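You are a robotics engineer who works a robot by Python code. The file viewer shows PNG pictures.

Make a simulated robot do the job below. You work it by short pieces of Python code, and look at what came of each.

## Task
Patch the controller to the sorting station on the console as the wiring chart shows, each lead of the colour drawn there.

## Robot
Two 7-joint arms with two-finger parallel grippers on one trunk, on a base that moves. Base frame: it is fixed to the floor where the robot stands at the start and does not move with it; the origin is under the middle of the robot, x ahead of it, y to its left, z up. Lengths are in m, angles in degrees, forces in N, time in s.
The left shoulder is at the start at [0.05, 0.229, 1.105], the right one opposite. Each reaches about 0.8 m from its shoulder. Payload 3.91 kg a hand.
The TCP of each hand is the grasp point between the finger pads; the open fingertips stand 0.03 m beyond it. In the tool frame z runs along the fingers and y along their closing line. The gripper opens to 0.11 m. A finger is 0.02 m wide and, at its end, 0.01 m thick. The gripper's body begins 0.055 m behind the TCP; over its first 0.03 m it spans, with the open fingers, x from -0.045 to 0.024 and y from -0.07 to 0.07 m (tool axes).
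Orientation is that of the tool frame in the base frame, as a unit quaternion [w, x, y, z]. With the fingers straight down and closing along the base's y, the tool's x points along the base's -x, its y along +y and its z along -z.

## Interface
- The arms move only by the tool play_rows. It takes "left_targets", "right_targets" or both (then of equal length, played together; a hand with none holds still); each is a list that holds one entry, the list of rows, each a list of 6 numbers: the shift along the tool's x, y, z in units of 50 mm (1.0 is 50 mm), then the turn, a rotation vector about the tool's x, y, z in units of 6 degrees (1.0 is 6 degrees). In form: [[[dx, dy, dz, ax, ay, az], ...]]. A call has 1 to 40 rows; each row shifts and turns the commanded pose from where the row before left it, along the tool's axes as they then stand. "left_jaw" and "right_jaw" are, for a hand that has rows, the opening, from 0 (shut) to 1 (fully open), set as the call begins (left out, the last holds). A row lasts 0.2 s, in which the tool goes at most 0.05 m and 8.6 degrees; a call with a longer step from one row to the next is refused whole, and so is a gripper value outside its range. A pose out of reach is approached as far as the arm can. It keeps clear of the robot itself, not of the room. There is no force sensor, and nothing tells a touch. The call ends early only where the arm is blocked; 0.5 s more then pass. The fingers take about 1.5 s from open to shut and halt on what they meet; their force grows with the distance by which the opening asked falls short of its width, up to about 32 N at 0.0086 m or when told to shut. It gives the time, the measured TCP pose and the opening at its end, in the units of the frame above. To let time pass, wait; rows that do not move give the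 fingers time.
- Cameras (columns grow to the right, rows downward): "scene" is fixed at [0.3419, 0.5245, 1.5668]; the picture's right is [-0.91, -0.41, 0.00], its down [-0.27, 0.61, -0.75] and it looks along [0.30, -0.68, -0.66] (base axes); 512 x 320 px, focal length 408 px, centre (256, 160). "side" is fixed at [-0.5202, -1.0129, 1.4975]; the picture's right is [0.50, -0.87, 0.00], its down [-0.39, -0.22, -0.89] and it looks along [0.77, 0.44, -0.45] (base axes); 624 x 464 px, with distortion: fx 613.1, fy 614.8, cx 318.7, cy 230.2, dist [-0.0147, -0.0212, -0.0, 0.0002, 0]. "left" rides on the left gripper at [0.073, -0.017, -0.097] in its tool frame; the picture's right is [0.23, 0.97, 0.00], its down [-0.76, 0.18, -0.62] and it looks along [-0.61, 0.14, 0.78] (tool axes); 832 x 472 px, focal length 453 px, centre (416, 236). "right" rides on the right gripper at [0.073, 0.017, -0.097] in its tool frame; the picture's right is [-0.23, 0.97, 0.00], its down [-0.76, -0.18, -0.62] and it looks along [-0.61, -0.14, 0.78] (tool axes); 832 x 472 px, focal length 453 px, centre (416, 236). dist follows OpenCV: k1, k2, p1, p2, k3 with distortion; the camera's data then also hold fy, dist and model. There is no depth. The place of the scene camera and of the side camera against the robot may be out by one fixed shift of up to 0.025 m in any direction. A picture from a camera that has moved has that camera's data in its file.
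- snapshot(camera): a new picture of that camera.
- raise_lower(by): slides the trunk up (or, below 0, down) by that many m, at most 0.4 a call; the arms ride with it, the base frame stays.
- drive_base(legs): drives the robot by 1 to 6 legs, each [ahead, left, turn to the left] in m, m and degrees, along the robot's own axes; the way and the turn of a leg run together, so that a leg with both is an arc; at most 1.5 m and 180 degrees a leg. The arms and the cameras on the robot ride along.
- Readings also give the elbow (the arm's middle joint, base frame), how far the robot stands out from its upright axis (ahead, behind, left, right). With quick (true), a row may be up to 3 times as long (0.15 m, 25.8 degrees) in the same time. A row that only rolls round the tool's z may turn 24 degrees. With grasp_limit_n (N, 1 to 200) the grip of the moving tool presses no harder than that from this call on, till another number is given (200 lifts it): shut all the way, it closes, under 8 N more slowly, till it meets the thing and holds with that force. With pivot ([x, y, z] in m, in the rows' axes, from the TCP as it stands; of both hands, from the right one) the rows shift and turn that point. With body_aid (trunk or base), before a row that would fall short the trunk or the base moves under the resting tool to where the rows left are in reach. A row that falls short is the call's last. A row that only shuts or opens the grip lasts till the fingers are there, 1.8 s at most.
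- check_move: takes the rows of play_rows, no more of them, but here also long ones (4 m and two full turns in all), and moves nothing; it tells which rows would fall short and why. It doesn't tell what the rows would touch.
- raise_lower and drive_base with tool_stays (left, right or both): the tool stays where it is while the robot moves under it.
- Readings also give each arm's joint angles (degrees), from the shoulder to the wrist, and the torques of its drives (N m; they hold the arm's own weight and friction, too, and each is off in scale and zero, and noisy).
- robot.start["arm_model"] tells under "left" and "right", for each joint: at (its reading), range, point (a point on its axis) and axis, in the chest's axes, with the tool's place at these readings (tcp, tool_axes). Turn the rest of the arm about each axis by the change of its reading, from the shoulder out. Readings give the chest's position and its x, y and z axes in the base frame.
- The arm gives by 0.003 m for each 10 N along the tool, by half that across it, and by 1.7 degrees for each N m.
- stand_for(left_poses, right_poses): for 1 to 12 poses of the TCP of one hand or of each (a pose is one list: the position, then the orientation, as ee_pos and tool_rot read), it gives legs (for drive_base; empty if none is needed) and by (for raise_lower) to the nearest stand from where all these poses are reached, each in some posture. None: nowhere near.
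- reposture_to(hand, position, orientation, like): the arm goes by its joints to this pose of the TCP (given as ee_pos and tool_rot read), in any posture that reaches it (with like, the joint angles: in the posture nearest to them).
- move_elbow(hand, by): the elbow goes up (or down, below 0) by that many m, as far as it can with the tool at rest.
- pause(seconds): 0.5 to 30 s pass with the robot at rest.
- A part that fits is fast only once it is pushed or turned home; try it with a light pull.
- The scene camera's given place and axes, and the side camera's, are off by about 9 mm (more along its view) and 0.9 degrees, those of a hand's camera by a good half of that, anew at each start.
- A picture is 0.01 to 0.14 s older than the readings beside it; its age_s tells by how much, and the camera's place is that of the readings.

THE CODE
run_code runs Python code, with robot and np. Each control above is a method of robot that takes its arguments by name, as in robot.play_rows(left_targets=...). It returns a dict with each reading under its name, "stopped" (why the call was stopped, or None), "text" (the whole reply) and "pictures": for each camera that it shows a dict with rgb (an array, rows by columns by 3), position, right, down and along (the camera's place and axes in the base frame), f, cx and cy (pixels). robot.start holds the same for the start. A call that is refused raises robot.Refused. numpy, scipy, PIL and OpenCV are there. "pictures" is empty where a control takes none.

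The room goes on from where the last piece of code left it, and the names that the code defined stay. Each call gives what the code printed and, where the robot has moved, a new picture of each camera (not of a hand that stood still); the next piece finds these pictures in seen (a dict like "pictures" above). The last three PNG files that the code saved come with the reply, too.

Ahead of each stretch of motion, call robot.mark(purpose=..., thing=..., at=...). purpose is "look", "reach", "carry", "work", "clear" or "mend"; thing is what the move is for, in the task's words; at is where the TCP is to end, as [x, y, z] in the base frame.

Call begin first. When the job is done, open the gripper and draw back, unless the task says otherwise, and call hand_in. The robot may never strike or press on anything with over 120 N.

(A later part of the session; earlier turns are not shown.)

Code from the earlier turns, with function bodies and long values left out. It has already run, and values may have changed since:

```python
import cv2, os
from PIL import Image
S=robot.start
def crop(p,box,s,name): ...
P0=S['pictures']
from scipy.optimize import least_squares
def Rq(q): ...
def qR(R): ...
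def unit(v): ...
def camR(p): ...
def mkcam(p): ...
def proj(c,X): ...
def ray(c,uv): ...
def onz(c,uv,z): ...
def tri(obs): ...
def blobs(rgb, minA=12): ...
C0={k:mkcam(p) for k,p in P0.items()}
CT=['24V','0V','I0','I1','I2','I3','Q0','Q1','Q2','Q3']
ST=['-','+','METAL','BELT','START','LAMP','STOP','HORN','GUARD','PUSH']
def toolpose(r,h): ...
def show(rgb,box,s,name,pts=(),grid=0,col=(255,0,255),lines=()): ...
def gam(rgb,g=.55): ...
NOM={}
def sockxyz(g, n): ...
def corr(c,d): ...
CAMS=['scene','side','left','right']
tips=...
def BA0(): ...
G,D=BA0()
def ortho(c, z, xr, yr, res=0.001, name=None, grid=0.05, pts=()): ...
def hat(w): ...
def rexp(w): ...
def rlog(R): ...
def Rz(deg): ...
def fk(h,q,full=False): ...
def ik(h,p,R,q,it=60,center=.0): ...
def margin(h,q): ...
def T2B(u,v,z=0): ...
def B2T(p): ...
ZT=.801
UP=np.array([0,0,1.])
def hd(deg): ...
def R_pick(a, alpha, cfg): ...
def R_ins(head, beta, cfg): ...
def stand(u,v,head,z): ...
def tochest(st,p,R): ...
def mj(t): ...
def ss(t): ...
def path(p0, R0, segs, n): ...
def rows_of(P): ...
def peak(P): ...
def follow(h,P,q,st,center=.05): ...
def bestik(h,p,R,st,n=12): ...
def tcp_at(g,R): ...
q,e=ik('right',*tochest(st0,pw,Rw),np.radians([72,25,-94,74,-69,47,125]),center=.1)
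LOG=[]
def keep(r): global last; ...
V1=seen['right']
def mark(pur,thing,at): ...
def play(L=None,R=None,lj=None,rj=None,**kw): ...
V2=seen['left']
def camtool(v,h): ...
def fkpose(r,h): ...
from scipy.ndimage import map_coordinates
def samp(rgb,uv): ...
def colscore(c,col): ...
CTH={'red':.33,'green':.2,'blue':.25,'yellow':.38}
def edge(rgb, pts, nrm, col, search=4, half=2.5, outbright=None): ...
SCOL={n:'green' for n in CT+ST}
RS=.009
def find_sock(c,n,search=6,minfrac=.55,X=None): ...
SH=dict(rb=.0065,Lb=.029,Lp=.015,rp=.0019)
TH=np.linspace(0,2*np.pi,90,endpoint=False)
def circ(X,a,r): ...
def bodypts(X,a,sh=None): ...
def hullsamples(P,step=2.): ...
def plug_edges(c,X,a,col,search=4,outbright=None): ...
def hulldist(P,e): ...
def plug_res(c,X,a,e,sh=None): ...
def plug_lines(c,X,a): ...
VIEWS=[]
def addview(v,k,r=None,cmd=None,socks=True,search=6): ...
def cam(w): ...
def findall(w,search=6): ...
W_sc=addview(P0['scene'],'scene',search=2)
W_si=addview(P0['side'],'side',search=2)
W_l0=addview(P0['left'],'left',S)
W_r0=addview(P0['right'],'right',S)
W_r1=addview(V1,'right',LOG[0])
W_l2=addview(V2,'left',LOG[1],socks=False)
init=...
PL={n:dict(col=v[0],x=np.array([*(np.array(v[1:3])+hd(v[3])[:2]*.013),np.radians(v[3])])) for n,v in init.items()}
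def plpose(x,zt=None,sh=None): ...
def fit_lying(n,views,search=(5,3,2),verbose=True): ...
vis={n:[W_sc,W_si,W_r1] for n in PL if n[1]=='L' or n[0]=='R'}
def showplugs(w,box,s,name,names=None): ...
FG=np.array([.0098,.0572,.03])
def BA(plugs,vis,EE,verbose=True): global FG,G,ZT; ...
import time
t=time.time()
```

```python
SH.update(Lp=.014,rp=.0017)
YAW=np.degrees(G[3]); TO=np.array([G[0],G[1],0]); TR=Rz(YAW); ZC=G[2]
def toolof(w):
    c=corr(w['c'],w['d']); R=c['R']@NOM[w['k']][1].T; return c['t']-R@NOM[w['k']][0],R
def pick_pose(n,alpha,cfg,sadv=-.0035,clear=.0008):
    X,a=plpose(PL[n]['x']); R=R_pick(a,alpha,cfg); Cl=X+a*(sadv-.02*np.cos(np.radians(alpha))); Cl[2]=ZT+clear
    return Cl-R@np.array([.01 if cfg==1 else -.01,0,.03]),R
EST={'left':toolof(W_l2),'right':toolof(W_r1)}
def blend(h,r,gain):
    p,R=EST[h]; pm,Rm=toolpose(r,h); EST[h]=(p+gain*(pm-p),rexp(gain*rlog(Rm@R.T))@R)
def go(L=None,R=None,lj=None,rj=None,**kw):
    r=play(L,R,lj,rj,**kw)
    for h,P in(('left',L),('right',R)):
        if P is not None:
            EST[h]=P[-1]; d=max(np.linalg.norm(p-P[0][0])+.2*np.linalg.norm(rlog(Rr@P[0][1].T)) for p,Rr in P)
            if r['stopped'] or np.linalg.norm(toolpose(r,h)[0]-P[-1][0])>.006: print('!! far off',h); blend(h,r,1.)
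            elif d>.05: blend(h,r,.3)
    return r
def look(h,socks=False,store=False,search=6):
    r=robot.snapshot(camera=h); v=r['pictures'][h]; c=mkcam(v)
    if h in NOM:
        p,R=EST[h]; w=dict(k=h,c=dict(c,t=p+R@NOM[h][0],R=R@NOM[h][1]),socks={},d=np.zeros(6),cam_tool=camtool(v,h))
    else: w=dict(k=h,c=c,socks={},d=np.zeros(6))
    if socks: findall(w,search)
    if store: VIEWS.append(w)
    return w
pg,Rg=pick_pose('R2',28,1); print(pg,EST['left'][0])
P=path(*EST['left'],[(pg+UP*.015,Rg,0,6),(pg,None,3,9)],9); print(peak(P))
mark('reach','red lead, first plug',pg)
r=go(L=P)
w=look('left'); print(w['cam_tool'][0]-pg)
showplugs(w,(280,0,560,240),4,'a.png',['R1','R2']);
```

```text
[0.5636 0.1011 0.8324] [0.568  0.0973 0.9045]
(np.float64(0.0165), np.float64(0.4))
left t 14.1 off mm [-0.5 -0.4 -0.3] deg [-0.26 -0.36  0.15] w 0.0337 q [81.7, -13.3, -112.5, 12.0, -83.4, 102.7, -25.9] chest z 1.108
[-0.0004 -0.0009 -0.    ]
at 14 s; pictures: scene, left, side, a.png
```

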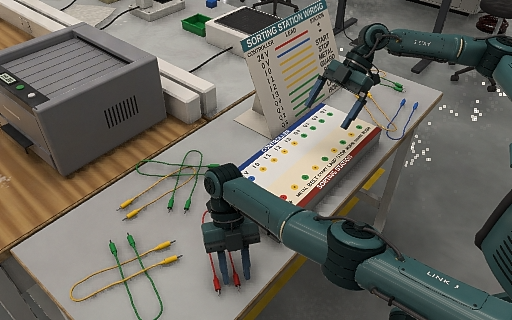

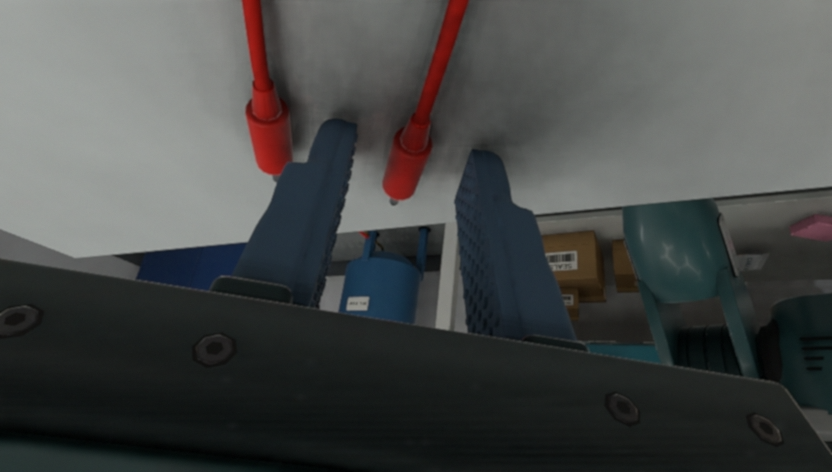

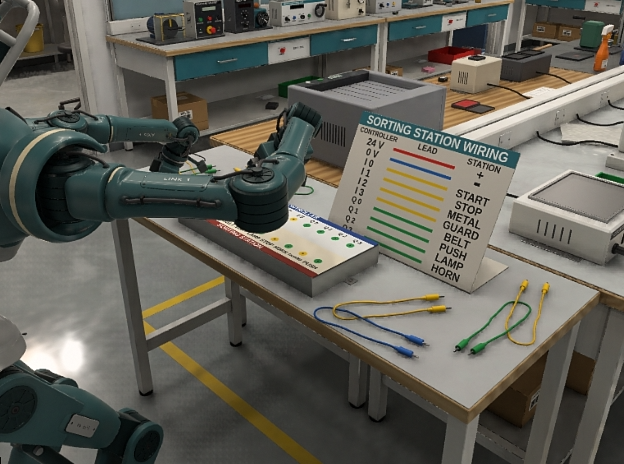

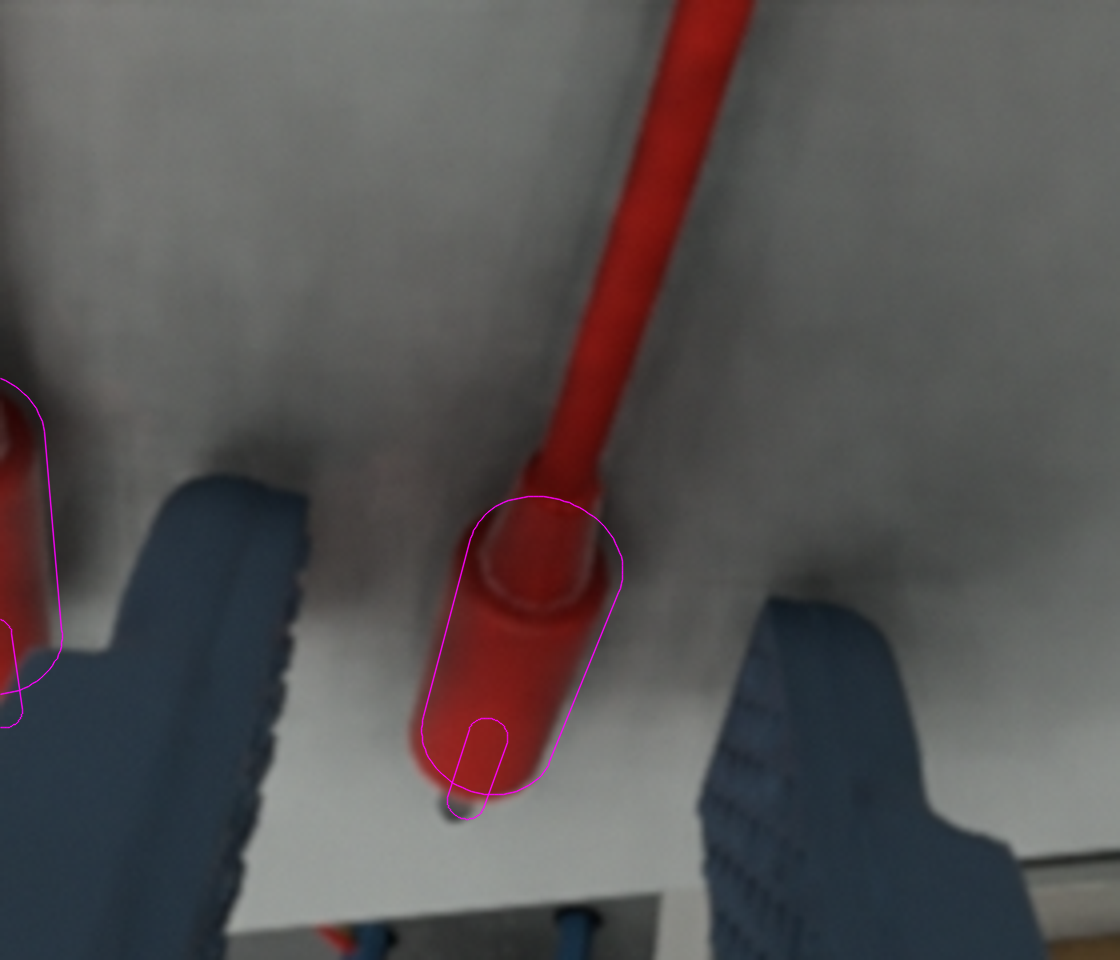

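```python
Wg=w
def hold(h,n=1): return [EST[h]]*(n+1)
mark('reach','red lead, first plug',pg)
r=go(L=hold('left'),lj=0)
w=look('left')
def tcam(w):
    h=w['k']; c=dict(w['c']); c['t'],c['R']=NOM[h]; return corr(c,D[h])
def avec(b,g): return np.array([np.sin(b)*np.cos(g),np.sin(g),np.cos(b)*np.cos(g)])
def fit_inhand(w,col,X0,a0,sig=(.002,.0005,.002,.05,.01),search=(8,4,2),verbose=True,extra=()):
    # the plug in the tool frame, from the hand's own picture (and other cameras, given in the tool frame)
    cs=[tcam(w)]+list(extra); x0=np.r_[X0,np.arctan2(a0[0],a0[2]),np.arcsin(a0[1])]; x=x0.copy(); sig=np.array(sig)
    for s in search:
        E=[plug_edges(c,x[:3],avec(*x[3:]),col,search=s) for c in cs]
        def f(y):
            r=np.concatenate([plug_res(c,y[:3],avec(*y[3:]),e) for c,e in zip(cs,E)])/(.5 if s<3 else 1.2)
            return np.r_[np.sign(r)*np.sqrt(np.log1p(r*r)),(y-x0)/sig]
        o=least_squares(f,x,x_scale=[.001]*3+[.03]*2); x=o.x
    sd=np.sqrt(np.diag(np.linalg.inv(o.jac.T@o.jac))); X=x[:3]; a=avec(*x[3:])
    if verbose: print('in hand X mm',(X*1e3).round(2),'beta,gam',np.degrees(x[3:]).round(1),'sd',(sd[:3]*1e3).round(2),np.degrees(sd[3:]).round(1),'tip',((X+a*SH['Lp'])*1e3).round(2),[(len(e),round(float(np.median(np.abs(plug_res(c,X,a,e)))),2) if len(e) else 0) for c,e in zip(cs,E)])
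    return X,a,E
def showhand(w,X,a,name,E=None,c=None,s=6,half=70):
    c=c or tcam(w); uv=proj(c,X-a*.008)
    return show(gam(c['rgb'],.8),(uv[0]-half,uv[1]-half,uv[0]+half,uv[1]+half),s,name,lines=plug_lines(c,X,a),pts=() if E is None else E[::3],col=(0,255,255))
X,a=plpose(PL['R2']['x']); Xt=Rg.T@(X-pg); at=Rg.T@a; print(Xt*1e3,at)
SH['Lb']=.024
X1,a1,E=fit_inhand(Wg,'red',Xt,at,sig=(.003,.003,.003,.01,.05))
X2,a2,E2=fit_inhand(w,'red',Xt,at,sig=(.003,.003,.003,.01,.05))
Image.fromarray(np.hstack([showhand(Wg,X1,a1,None,E[0]),showhand(w,X2,a2,None,E2[0])])).save('a.png')
```

```text
left t 15.1 off mm [-0.4  0.  -0.2] deg [-0.16 -0.26  0.2 ] w 0.0102 q [81.7, -13.3, -112.6, 12.0, -83.4, 102.7, -25.9] chest z 1.108
[-10.9896  -0.      35.5941] [-0.8829 -0.      0.4695]
in hand X mm [-10.88  -1.18  34.01] beta,gam [-63.6  -0.4] sd [0.26 0.05 0.38] [0.4 0.2] tip [-23.43  -1.29  40.22] [(97, 0.16)]
in hand X mm [-11.25   1.48  37.46] beta,gam [-62.3   4.2] sd [0.34 0.1  0.55] [0.5 0.2] tip [-23.61   2.49  43.94] [(93, 0.76)]
at 15 s; pictures: scene, left, side, a.png
```

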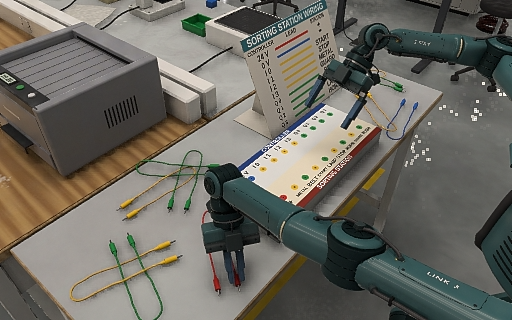

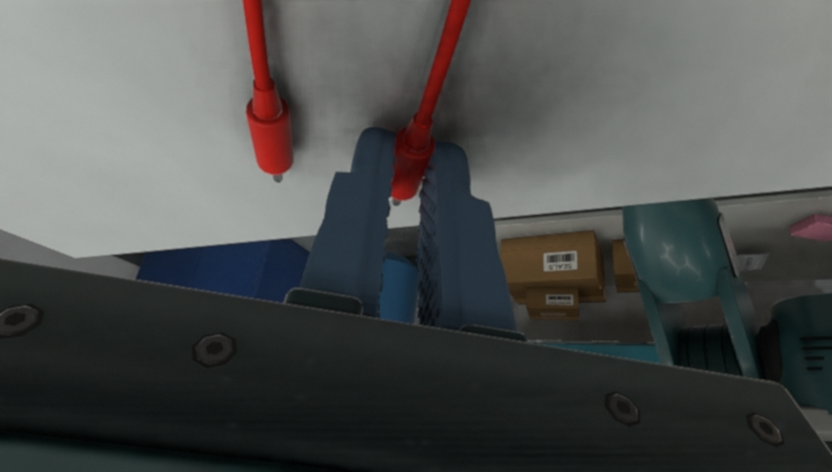

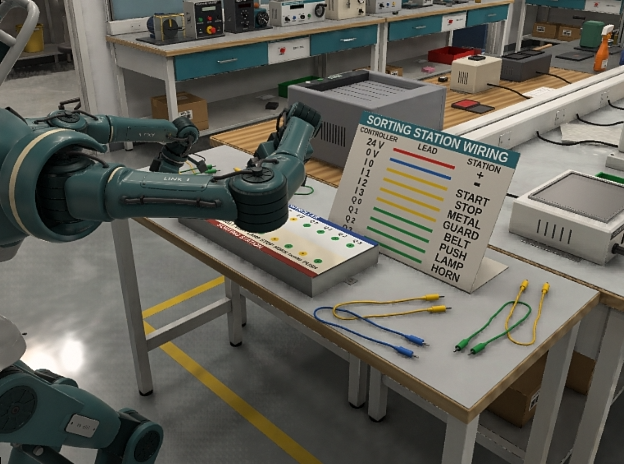

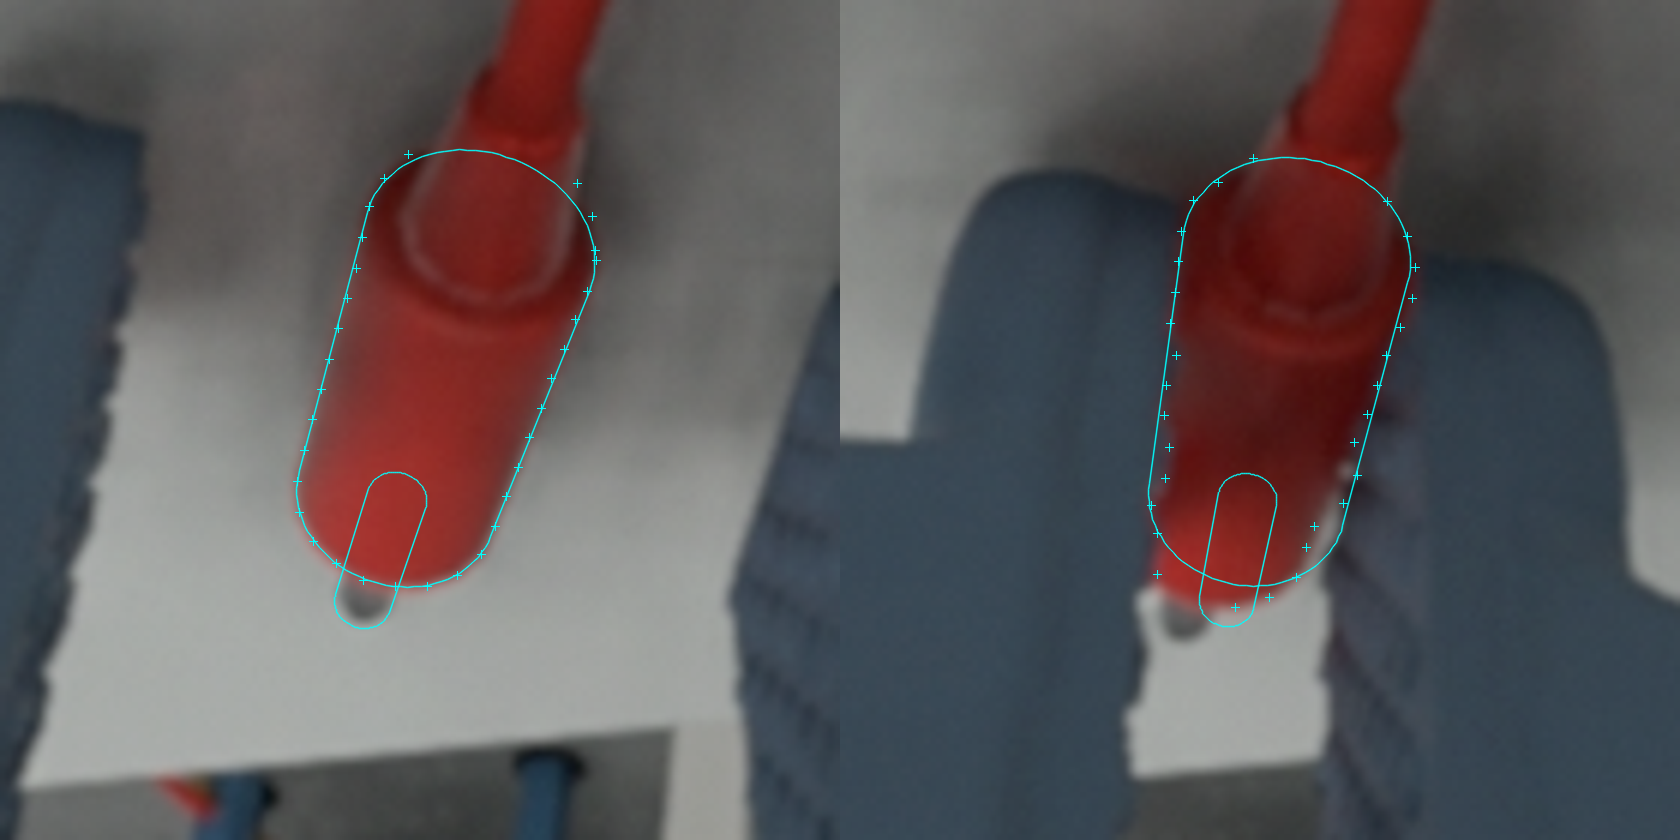

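```python
def finger_hides(c,e,X,wid,pad=.0003):
    # c: camera in the tool frame; True where the ray to e passes a finger before it reaches the plug
    out=[]
    for uv in e:
        d=ray(c,uv); T=(X-c['t'])@d; t=np.linspace(T-.08,T-.004,60); Q=c['t']+t[:,None]*d
        out.append(bool(((np.abs(Q[:,0])<.0108)&(Q[:,2]<.031)&(Q[:,2]>-.055)&(np.abs(Q[:,1])>wid/2-pad)&(np.abs(Q[:,1])<wid/2+.018)).any()))
    return np.array(out,bool)
def fit_inhand(w,col,X0,a0,sig=(.002,.0005,.002,.05,.01),search=(8,4,2),verbose=True,extra=(),wid=.0102,start=None,own=True):
    cs=([tcam(w)] if own else [])+list(extra); x0=np.r_[X0,np.arctan2(a0[0],a0[2]),np.arcsin(a0[1])]; x=x0.copy(); sig=np.array(sig)
    if start is not None: x=np.r_[start[0],np.arctan2(start[1][0],start[1][2]),np.arcsin(start[1][1])]
    for s in search:
        E=[plug_edges(c,x[:3],avec(*x[3:]),col,search=s) for c in cs]
        E=[e[~finger_hides(c,e,x[:3]-avec(*x[3:])*.01,wid)] if len(e) else e for c,e in zip(cs,E)]
        def f(y):
            r=np.concatenate([plug_res(c,y[:3],avec(*y[3:]),e) for c,e in zip(cs,E)])/(.5 if s<3 else 1.2)
            return np.r_[np.sign(r)*np.sqrt(np.log1p(r*r)),(y-x0)/sig]
        o=least_squares(f,x,x_scale=[.001]*3+[.03]*2); x=o.x
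    sd=np.sqrt(np.diag(np.linalg.inv(o.jac.T@o.jac))); X=x[:3]; a=avec(*x[3:])
    if verbose: print('in hand X mm',(X*1e3).round(2),'beta,gam',np.degrees(x[3:]).round(1),'sd',(sd[:3]*1e3).round(2),np.degrees(sd[3:]).round(1),'tip',((X+a*SH['Lp'])*1e3).round(2),[(len(e),round(float(np.median(np.abs(plug_res(c,X,a,e)))),2) if len(e) else 0) for c,e in zip(cs,E)])
    return X,a,E
X2,a2,E2=fit_inhand(w,'red',Xt,at,sig=(.003,.003,.003,.01,.01)); Wc=w
im0=showhand(w,X2,a2,None,E2[0])
Ri=R_ins(-35,62,1); ph=T2B(-.06,.34,1.24)-Ri@Xt
p0,R0=EST['left']
P=path(p0,R0,[(np.r_[p0[:2],ph[2]],None,0,22),(None,Ri,2,19),(ph,None,2,15)],22); print(peak(P))
print(robot.check_move(left_targets=[rows_of(P)])['text'])
mark('carry','red lead',ph)
r=go(L=P)
w=look('left'); X3,a3,E3=fit_inhand(w,'red',Xt,at,sig=(.003,.003,.003,.05,.01))
Image.fromarray(np.hstack([im0,showhand(w,X3,a3,None,E3[0])])).save('a.png')
wr=look('right'); Image.fromarray(wr['c']['rgb']).save('b.png')
```

```text
in hand X mm [-8.36 -1.06 30.13] beta,gam [-62.5  -0.5] sd [0.46 0.13 0.71] [0.5 0.3] tip [-20.77  -1.18  36.61] [(42, 0.3)]
(np.float64(0.0344), np.float64(9.2))
every row is in reach
Traceback (most recent call last):
  File "code21", line 29, in <module>
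    r=go(L=P)
  File "code19", line 13, in go
    r=play(L,R,lj,rj,**kw)
  File "code14", line 11, in play
    r=keep(robot.play_rows(**a,**kw))
           ~~~~~~~~~~~~~~~^^^^^^^^^^
Refused: row 10 steps farther than a row can; nothing moved
at 15 s; pictures: scene, side
```

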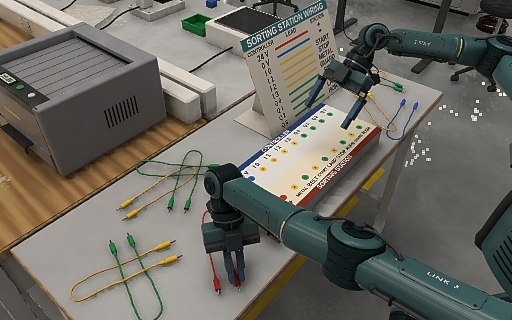

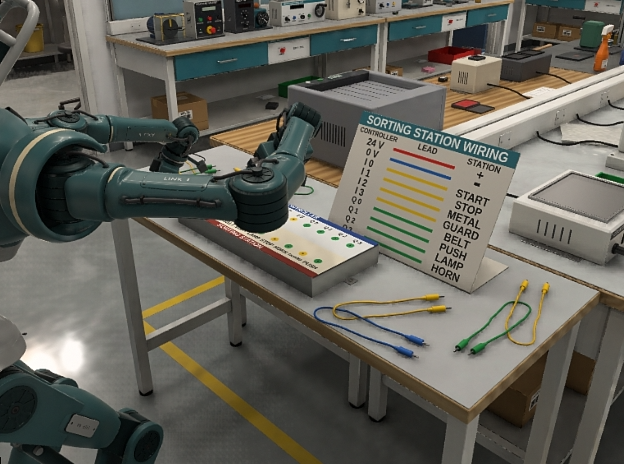

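```python
def plan(h,segs,n,start=None):
    p0,R0=start or EST[h]
    for m in range(n,200):
        k=m/n; P=path(p0,R0,[(s[0],s[1],s[2]*k,s[3]*k)+tuple(s[4:]) for s in segs],m); a,b=peak(P)
        if a<.049 and b<8.45: return P
def handpts(h,wid=.012):
    sg=-1 if h=='left' else 1; P=[]
    for x in(-.01,.01):
        for s in(-1,1): P+=[(x,s*(wid/2+.01),.03),(x,s*wid/2,.03),(x,s*(wid/2+.017),.008)]
    nf=len(P)
    for x in(-.045,.024):
        for y in(-.07,-.035,0,.035,.07): P+=[(x,y,-.055),(x,y,-.085),(x,y*.8,-.11)]
    for dx in(-.022,.025):
        for dy in(-.024,.024): P+=[(.073+dx,sg*.017+dy,-.088+dx*.75),(.09+dx,sg*.017+dy,-.12+dx*.75)]
    for t in np.arange(8)*np.pi/4:
        for z,r in((-.14,.042),(-.19,.06),(-.225,.05)): P.append((r*np.cos(t),r*np.sin(t),z))
    return np.array(P),nf
def envdist(Q):
    T=(np.atleast_2d(Q)-TO)@TR; u,v,z=T.T
    def box(u0,u1,v0,v1,z0,z1):
        d=np.stack([np.maximum(u0-u,u-u1),np.maximum(v0-v,v-v1),np.maximum(z0-z,z-z1)],1); return np.linalg.norm(np.maximum(d,0),axis=1)+np.minimum(d.max(1),0)
    ch=np.maximum.reduce([((.143-u)*.917+(z-.8)*.399),z-1.08,-.468-v,v+.043,u-.30])
    return dict(table=box(-.153,1.,-.655,.655,.72,ZT),console=box(-.105,.105,-.247,.247,.7,ZC),chart=ch,device=box(.42,.9,-.05,.5,.7,1.03))
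def clearance(h,P,extra=None,wid=.012):
    H,nf=handpts(h,wid); res={}
    for i,(p,R) in enumerate(P):
        for nm,pts in(('finger',H[:nf]),('hand',H[nf:]))+((('pin',np.atleast_2d(extra)),) if extra is not None else ()):
            for k,d in envdist(p+pts@R.T).items():
                if d.min()<.03 and d.min()<res.get((nm,k),(9,))[0]/1e3: res[(nm,k)]=(round(float(d.min())*1e3,1),i)
    return res
P=plan('left',[(np.r_[p0[:2],ph[2]],None,0,22),(None,Ri,2,21),(ph,None,2,15)],22); print(len(P),peak(P),clearance('left',P,Xt+at*.014))
mark('carry','red lead',ph)
r=go(L=P)
w=look('left'); X3,a3,E3=fit_inhand(w,'red',Xt,at,sig=(.003,.003,.003,.05,.01))
Image.fromarray(np.hstack([im0,showhand(w,X3,a3,None,E3[0])])).save('a.png')
wr=look('right'); Image.fromarray(wr['c']['rgb']).save('b.png')
```

```text
23 (np.float64(0.0344), np.float64(8.3)) {('finger', 'table'): (0.7, 0), ('pin', 'table'): (5.5, 0)}
left t 19.9 off mm [0.1 0.7 0.9] deg [-0.3  -0.11  0.35] w 0.0102 q [116.8, 39.7, -82.5, 85.1, -70.8, 53.3, 1.0] chest z 1.1046
in hand X mm [-11.48  -0.57  34.51] beta,gam [-66.6  -0.8] sd [1.05 0.22 1.5 ] [1.5 0.4] tip [-24.33  -0.78  40.07] [(37, 0.28)]
at 21 s; pictures: scene, left, side, a.png, b.png
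```

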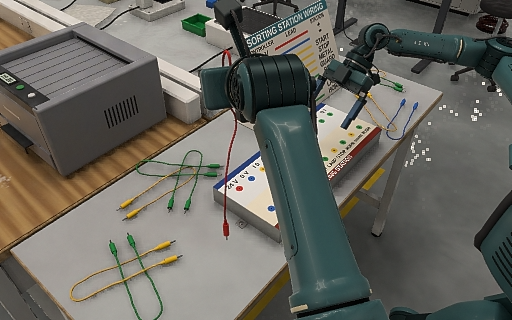

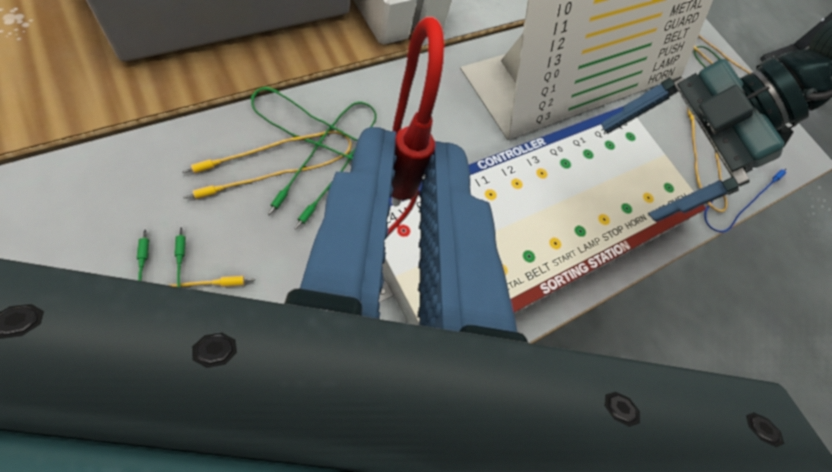

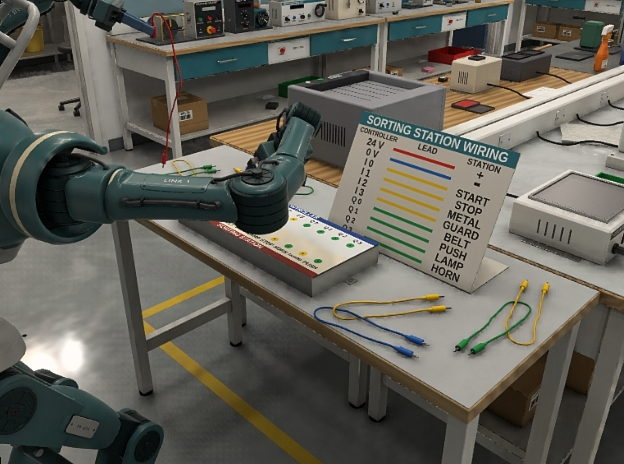

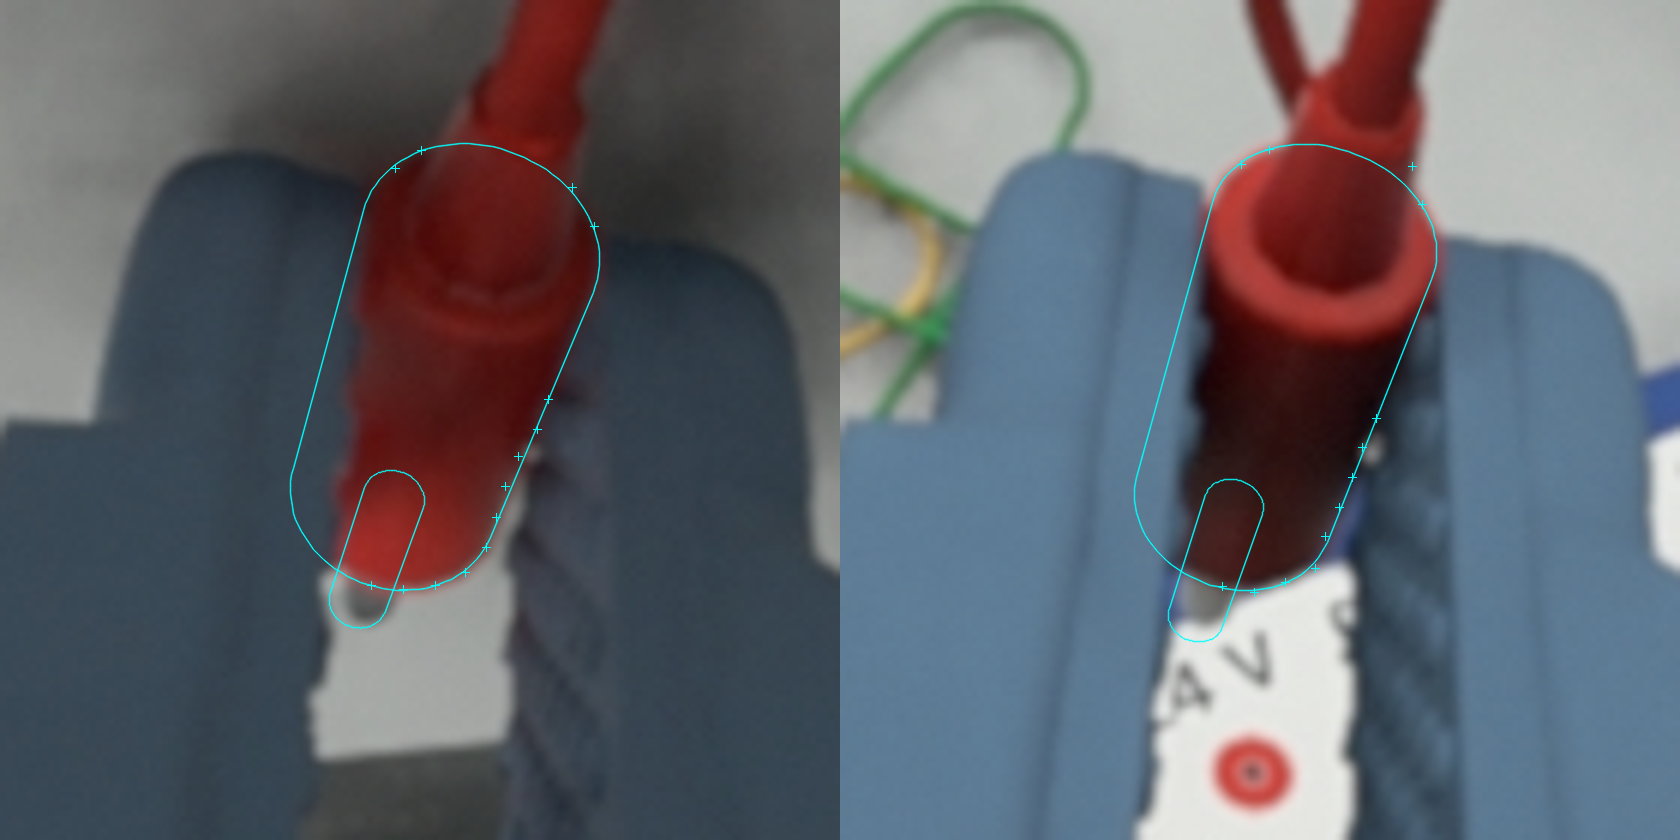

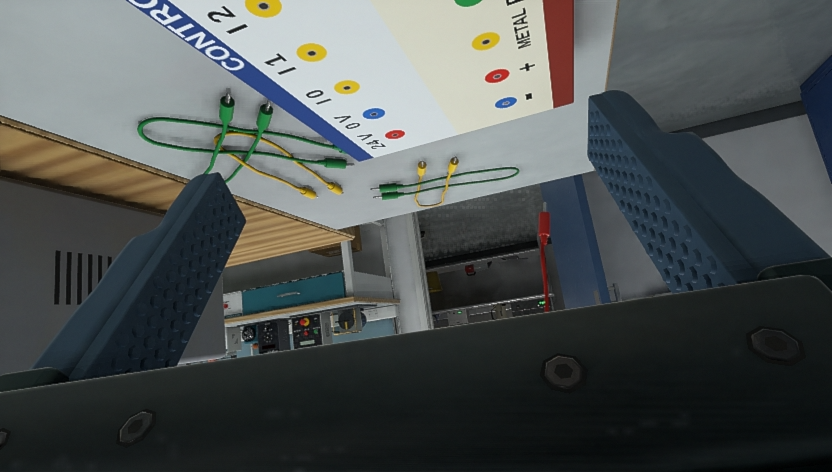

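```python
def colblob(c,col,uv,rad=25):
    x0,y0=max(0,int(uv[0]-rad)),max(0,int(uv[1]-rad)); sub=c['rgb'][y0:y0+2*rad,x0:x0+2*rad]
    m=(colscore(sub,col)>CTH[col]).astype(np.uint8); dt=cv2.distanceTransform(m,cv2.DIST_L2,3)
    if dt.max()==0: return None
    ys,xs=np.nonzero(dt>.7*dt.max()); return np.array([x0+xs.mean()+.5,y0+ys.mean()+.5])
for i in range(6):
    rr=robot.snapshot(camera='right'); print(rr['clock'],colblob(mkcam(rr['pictures']['right']),'red',(545,222)))
def fit_free(cs,col,X0,a0=(0,0,-1),sig=(.02,.02,.02,.3,.3),search=(5,3,2),verbose=True,hide=None):
    a0=unit(a0); e1=unit(np.cross(a0,[0,1,.01])); e2=np.cross(a0,e1); av=lambda y:unit(a0+y[3]*e1+y[4]*e2)
    x0=np.r_[X0,0,0]; x=x0.copy(); sig=np.array(sig)
    for s in search:
        E=[plug_edges(c,x[:3],av(x),col,search=s) for c in cs]
        if hide: E=[hide(i,e,x[:3],av(x)) for i,e in enumerate(E)]
        def f(y):
            r=np.concatenate([plug_res(c,y[:3],av(y),e) for c,e in zip(cs,E)])/(.5 if s<3 else 1.2)
            return np.r_[np.sign(r)*np.sqrt(np.log1p(r*r)),(y-x0)/sig]
        o=least_squares(f,x,x_scale=[.001]*3+[.03]*2); x=o.x
    sd=np.sqrt(np.diag(np.linalg.inv(o.jac.T@o.jac))); X=x[:3]; a=av(x)
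    if verbose: print('plug',X,'T',B2T(X),'dir(T)',(TR.T@a).round(3),'sd',(sd[:3]*1e3).round(2),np.degrees(sd[3:]).round(1),[(len(e),round(float(np.median(np.abs(plug_res(c,X,a,e)))),2) if len(e) else 0) for c,e in zip(cs,E)])
    return X,a,E
def montage(cs,X,a,name,E=None,size=420):
    ims=[]
    for i,c in enumerate(cs):
        half=int(np.clip(.035*c['f']/np.linalg.norm(X-c['t']),14,105)); s=max(2,size//(2*half)); uv=np.round(proj(c,X-a*.006))
        im=show(gam(c['rgb'],.8),(uv[0]-half,uv[1]-half,uv[0]+half,uv[1]+half),s,None,lines=plug_lines(c,X,a),col=(0,255,255)); ims.append(cv2.resize(im,(size,size)))
    im=np.hstack(ims)
    if name: Image.fromarray(im).save(name)
    return im
wr=look('right'); ws=look('scene'); wi=look('side'); cs=[cam(wr),cam(ws),cam(wi)]
Xc,e=tri([(cs[0],colblob(cs[0],'red',(545,222))),(cs[1],colblob(cs[1],'red',(226,229),10))]); print(Xc,e,proj(cs[2],Xc))
XB,aB,E=fit_free(cs,'red',Xc-UP*.012); montage(cs,XB,aB,'a.png')
print('A',B2T(EST['left'][0]+EST['left'][1]@Xt))
```

```text
Traceback (most recent call last):
  File "code23", line 8, in <module>
    rr=robot.snapshot(camera='right'); print(rr['clock'],colblob(mkcam(rr['pictures']['right']),'red',(545,222)))
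                                             ~~^^^^^^^^^
KeyError: 'clock'
at 23 s; pictures: none, as the robot has not moved
```

```python
print(rr.keys())
for i in range(6):
    rr=robot.snapshot(camera='right'); print(rr['text'][:60],colblob(mkcam(rr['pictures']['right']),'red',(545,222)))
def fit_free(cs,col,X0,a0=(0,0,-1),sig=(.02,.02,.02,.3,.3),search=(5,3,2),verbose=True,hide=None):
    a0=unit(a0); e1=unit(np.cross(a0,[0,1,.01])); e2=np.cross(a0,e1); av=lambda y:unit(a0+y[3]*e1+y[4]*e2)
    x0=np.r_[X0,0,0]; x=x0.copy(); sig=np.array(sig)
    for s in search:
        E=[plug_edges(c,x[:3],av(x),col,search=s) for c in cs]
        if hide: E=[hide(i,e,x[:3],av(x)) for i,e in enumerate(E)]
        def f(y):
            r=np.concatenate([plug_res(c,y[:3],av(y),e) for c,e in zip(cs,E)])/(.5 if s<3 else 1.2)
            return np.r_[np.sign(r)*np.sqrt(np.log1p(r*r)),(y-x0)/sig]
        o=least_squares(f,x,x_scale=[.001]*3+[.03]*2); x=o.x
    sd=np.sqrt(np.diag(np.linalg.inv(o.jac.T@o.jac))); X=x[:3]; a=av(x)
    if verbose: print('plug',X,'T',B2T(X),'dir(T)',(TR.T@a).round(3),'sd',(sd[:3]*1e3).round(2),np.degrees(sd[3:]).round(1),[(len(e),round(float(np.median(np.abs(plug_res(c,X,a,e)))),2) if len(e) else 0) for c,e in zip(cs,E)])
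    return X,a,E
def montage(cs,X,a,name,E=None,size=420):
    ims=[]
    for i,c in enumerate(cs):
        half=int(np.clip(.035*c['f']/np.linalg.norm(X-c['t']),14,105)); s=max(2,size//(2*half)); uv=np.round(proj(c,X-a*.006))
        im=show(gam(c['rgb'],.8),(uv[0]-half,uv[1]-half,uv[0]+half,uv[1]+half),s,None,lines=plug_lines(c,X,a),col=(0,255,255)); ims.append(cv2.resize(im,(size,size)))
    im=np.hstack(ims)
    if name: Image.fromarray(im).save(name)
    return im
wr=look('right'); ws=look('scene'); wi=look('side'); cs=[cam(wr),cam(ws),cam(wi)]
Xc,e=tri([(cs[0],colblob(cs[0],'red',(545,222))),(cs[1],colblob(cs[1],'red',(226,229),10))]); print(Xc,e,proj(cs[2],Xc))
XB,aB,E=fit_free(cs,'red',Xc-UP*.012); montage(cs,XB,aB,'a.png')
print('A',B2T(EST['left'][0]+EST['left'][1]@Xt))
```

```text
dict_keys(['stopped', 'text', 'taken', 'pictures'])
taken None
taken None
taken None
taken None
taken None
taken None
Traceback (most recent call last):
  File "code24", line 27, in <module>
    Xc,e=tri([(cs[0],colblob(cs[0],'red',(545,222))),(cs[1],colblob(cs[1],'red',(226,229),10))]); print(Xc,e,proj(cs[2],Xc))
         ~~~^^^^^^^^^^^^^^^^^^^^^^^^^^^^^^^^^^^^^^^^^^^^^^^^^^^^^^^^^^^^^^^^^^^^^^^^^^^^^^^^^^^^
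  File "code4", line 34, in tri
    d=ray(c,uv); M=np.eye(3)-np.outer(d,d); A+=M; b+=M@c['t']
  File "code4", line 22, in ray
    x=(uv[0]-c['cx'])/c['f']; y=(uv[1]-c['cy'])/c['fy']
       ~~^^^
TypeError: 'NoneType' object is not subscriptable
at 25 s; pictures: none, as the robot has not moved
```

```python
ims=[];ims2=[]
for i in range(8):
    rr=robot.snapshot(camera='right'); ims.append(rr['pictures']['right']['rgb'][130:350,400:640]); time.sleep(.1)
Image.fromarray(np.vstack([np.hstack(ims[:4]),np.hstack(ims[4:])])).save('a.png')
Image.fromarray(ws['c']['rgb']).save('b.png'); print(rr['text'],rr['taken'],rr['pictures']['right']['age_s'])
```

```text
taken  0.024
at 25 s; pictures: a.png, b.png
```

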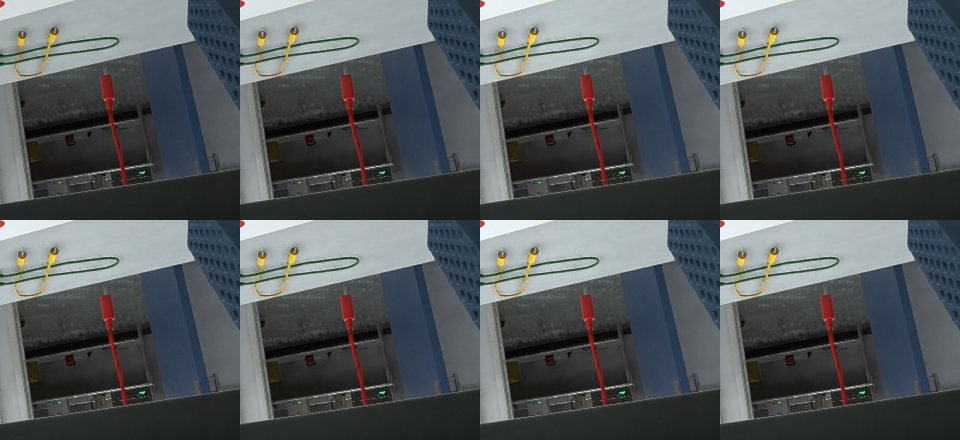

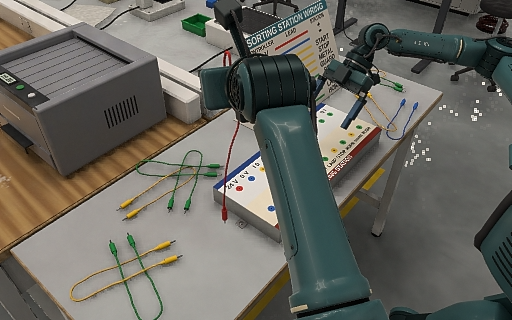

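```python
for i in range(4):
    r=keep(robot.pause(seconds=.5)); rr=robot.snapshot(camera='right'); r2=robot.snapshot(camera='scene')
    print(r['clock'],colblob(mkcam(rr['pictures']['right']),'red',(515,218),50),colblob(mkcam(r2['pictures']['scene']),'red',(224,222),13))
```

```text
25.1 [507.2703 218.473 ] [224.5 214. ]
25.6 [507.2467 218.5   ] [224.5 214. ]
26.1 [507.2703 218.473 ] [224.5 214. ]
26.6 [507.2703 218.473 ] [224.5 214. ]
at 27 s; pictures: scene, side
```

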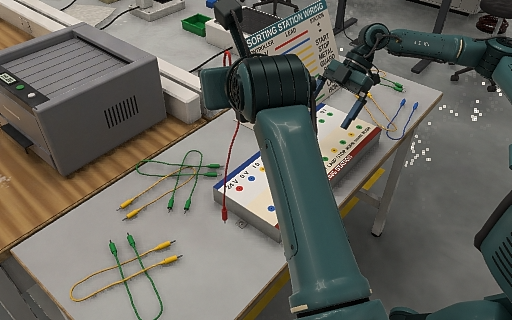

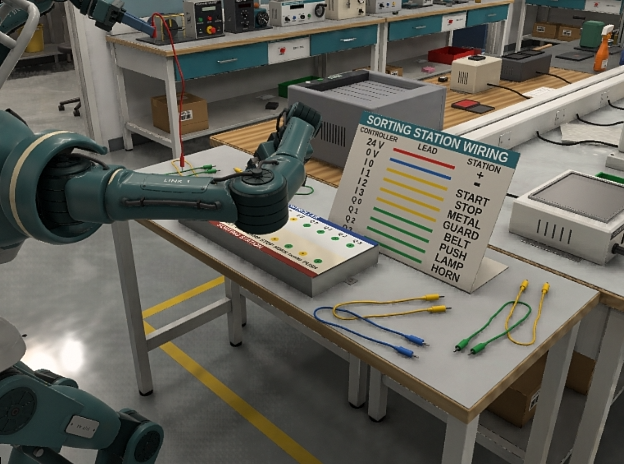

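```python
wr=look('right'); ws=look('scene'); wi=look('side'); cs=[cam(wr),cam(ws),cam(wi)]
Xc,e=tri([(cs[0],np.array([507.3,218.5])),(cs[1],np.array([224.5,214]))]); print(Xc,e,proj(cs[2],Xc))
XB,aB,E=fit_free(cs,'red',Xc-UP*.012); montage(cs,XB,aB,'a.png')
print('A',B2T(EST['left'][0]+EST['left'][1]@Xt))
```

```text
[0.614  0.0446 0.919 ] [array([ 0.2308, -0.2093]), array([-0.1057, -0.1189])] [182.5982 161.6517]
plug [0.6136 0.0451 0.9059] T [-0.021   0.3324  0.9059] dir(T) [-0.048  0.053 -0.997] sd [0.29 0.62 0.23] [1.2 2.6] [(40, 0.17), (20, 0.27), (18, 0.6)]
A [-0.06    0.3402  1.2403]
at 27 s; pictures: a.png
```

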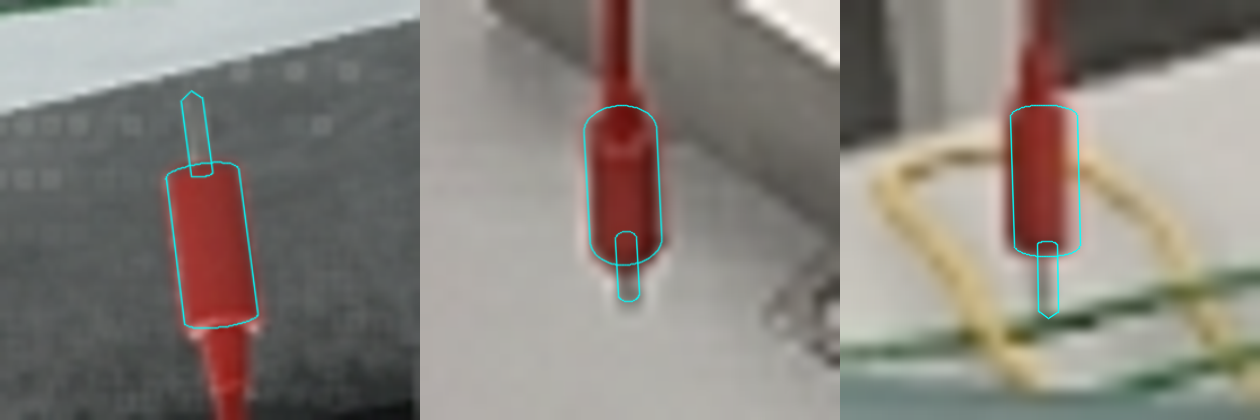

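```python
def grab_pose(X,a,head,beta,cfg,Xin):
    R=R_ins(head,beta,cfg); ax=np.cross(-UP,a); R=rexp(unit(ax)*np.arcsin(np.linalg.norm(ax)))@R if np.linalg.norm(ax)>1e-6 else R
    return X-R@Xin,R
XIN2=np.array([.0114,0,.0341])
pb,Rb=grab_pose(XB,unit(aB*.7-UP*.3),80,40,2,XIN2)
P=plan('right',[(pb-hd(80+YAW)*.06,Rb,0,11),(pb,None,6,16)],16); print(len(P),peak(P),clearance('right',P,wid=.05))
print(robot.check_move(right_targets=[rows_of(P)])['text'])
mark('reach','red lead, second plug',pb)
r=go(R=P,rj=.04)
w=look('right'); Xg,ag,E=fit_inhand(w,'red',XIN2,Rb.T@aB,sig=(.005,.005,.005,.1,.1),wid=.04,search=(12,6,3,2))
showhand(w,Xg,ag,'a.png',E[0],half=100,s=5);
```

```text
17 (np.float64(0.0489), np.float64(0.4)) {}
every row is in reach
right t 30.1 off mm [-2.4  0.2 -1.1] deg [ 0.15 -0.04  0.32] w 0.0406 q [86.8, 17.3, -89.4, 67.6, -77.8, 48.9, 160.7] chest z 1.1046
in hand X mm [13.71 -0.85 30.77] beta,gam [39.3  0.4] sd [0.25 0.08 0.42] [1.6 0.3] tip [22.58 -0.75 41.6 ] [(100, 0.1)]
at 30 s; pictures: scene, right, side, a.png
```

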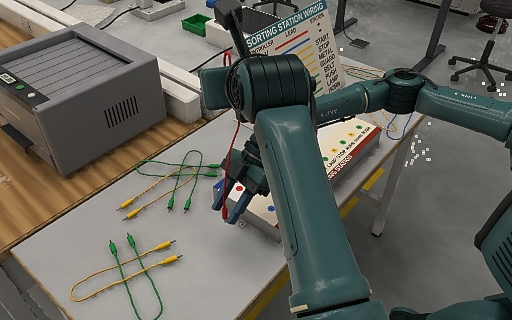

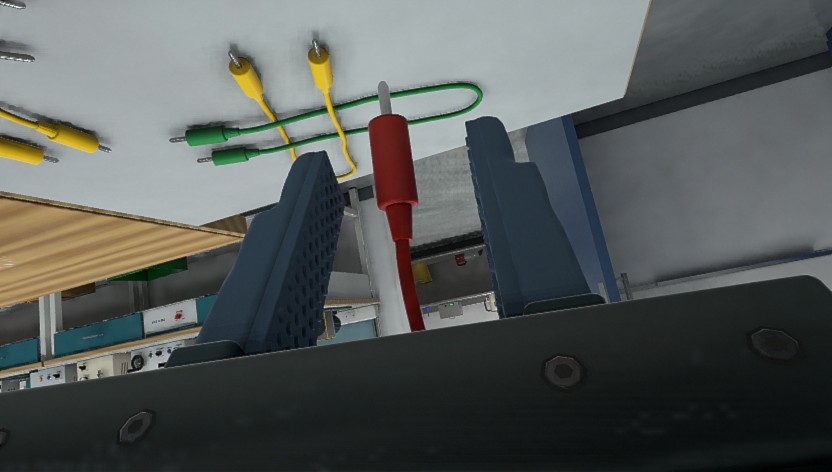

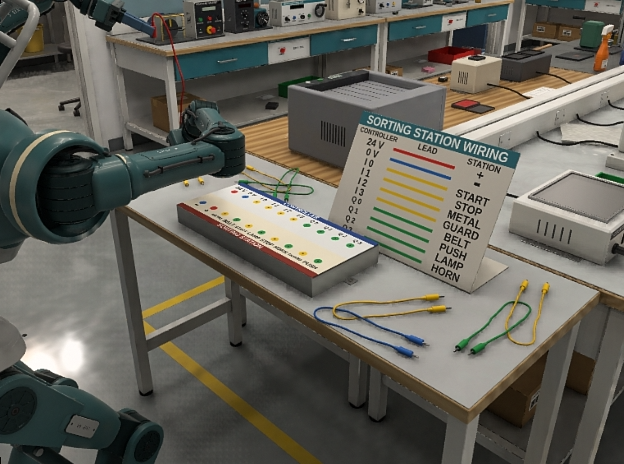

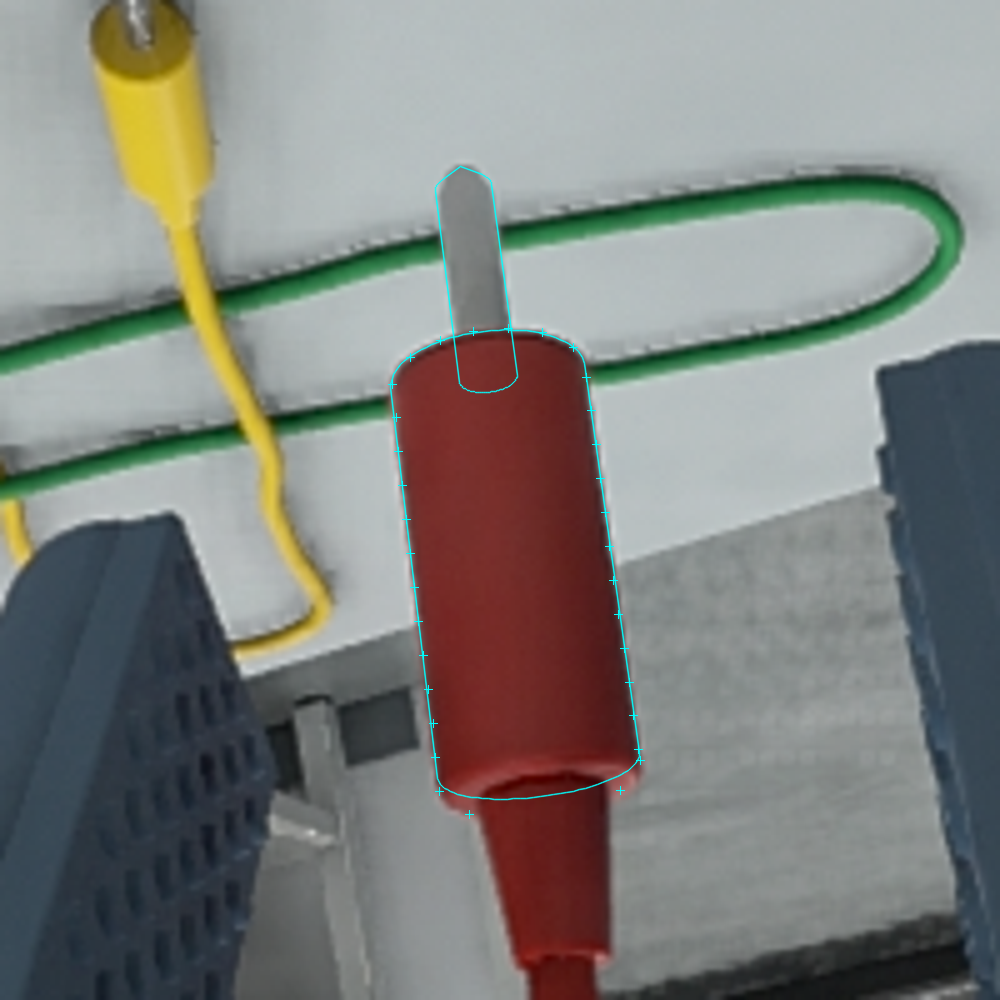

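```python
SH.update(rb=.00588,Lb=.0257,Lp=.0145,rp=.00175)
Wb_open=w
Xg,ag,E=fit_inhand(w,'red',XIN2,Rb.T@aB,sig=(.005,.005,.005,.1,.1),wid=.04,search=(6,3,2))
mark('reach','red lead, second plug',pb)
r=go(R=hold('right'),rj=0)
w=look('right'); Wb_closed=w
XR,aR,E=fit_inhand(w,'red',Xg*[1,0,1],unit(ag*[1,0,1]),sig=(.003,.003,.003,.05,.05),search=(6,3,2))
showhand(w,XR,aR,'a.png',E[0],half=100,s=5);
```

```text
in hand X mm [12.08 -1.44 34.51] beta,gam [38.8  0.4] sd [0.2  0.06 0.28] [1.5 0.3] tip [21.17 -1.34 45.81] [(100, 0.09)]
right t 30.9 off mm [-0.5 -0.8  0.5] deg [-0.05  0.03 -0.29] w 0.0108 q [87.0, 17.5, -89.6, 67.9, -78.1, 48.7, 161.7] chest z 1.1046
in hand X mm [12.35  0.01 35.26] beta,gam [38. -0.] sd [0.25 0.09 0.57] [1.7 0.9] tip [21.27 -0.   46.69] [(43, 0.13)]
at 31 s; pictures: scene, right, side, a.png
```

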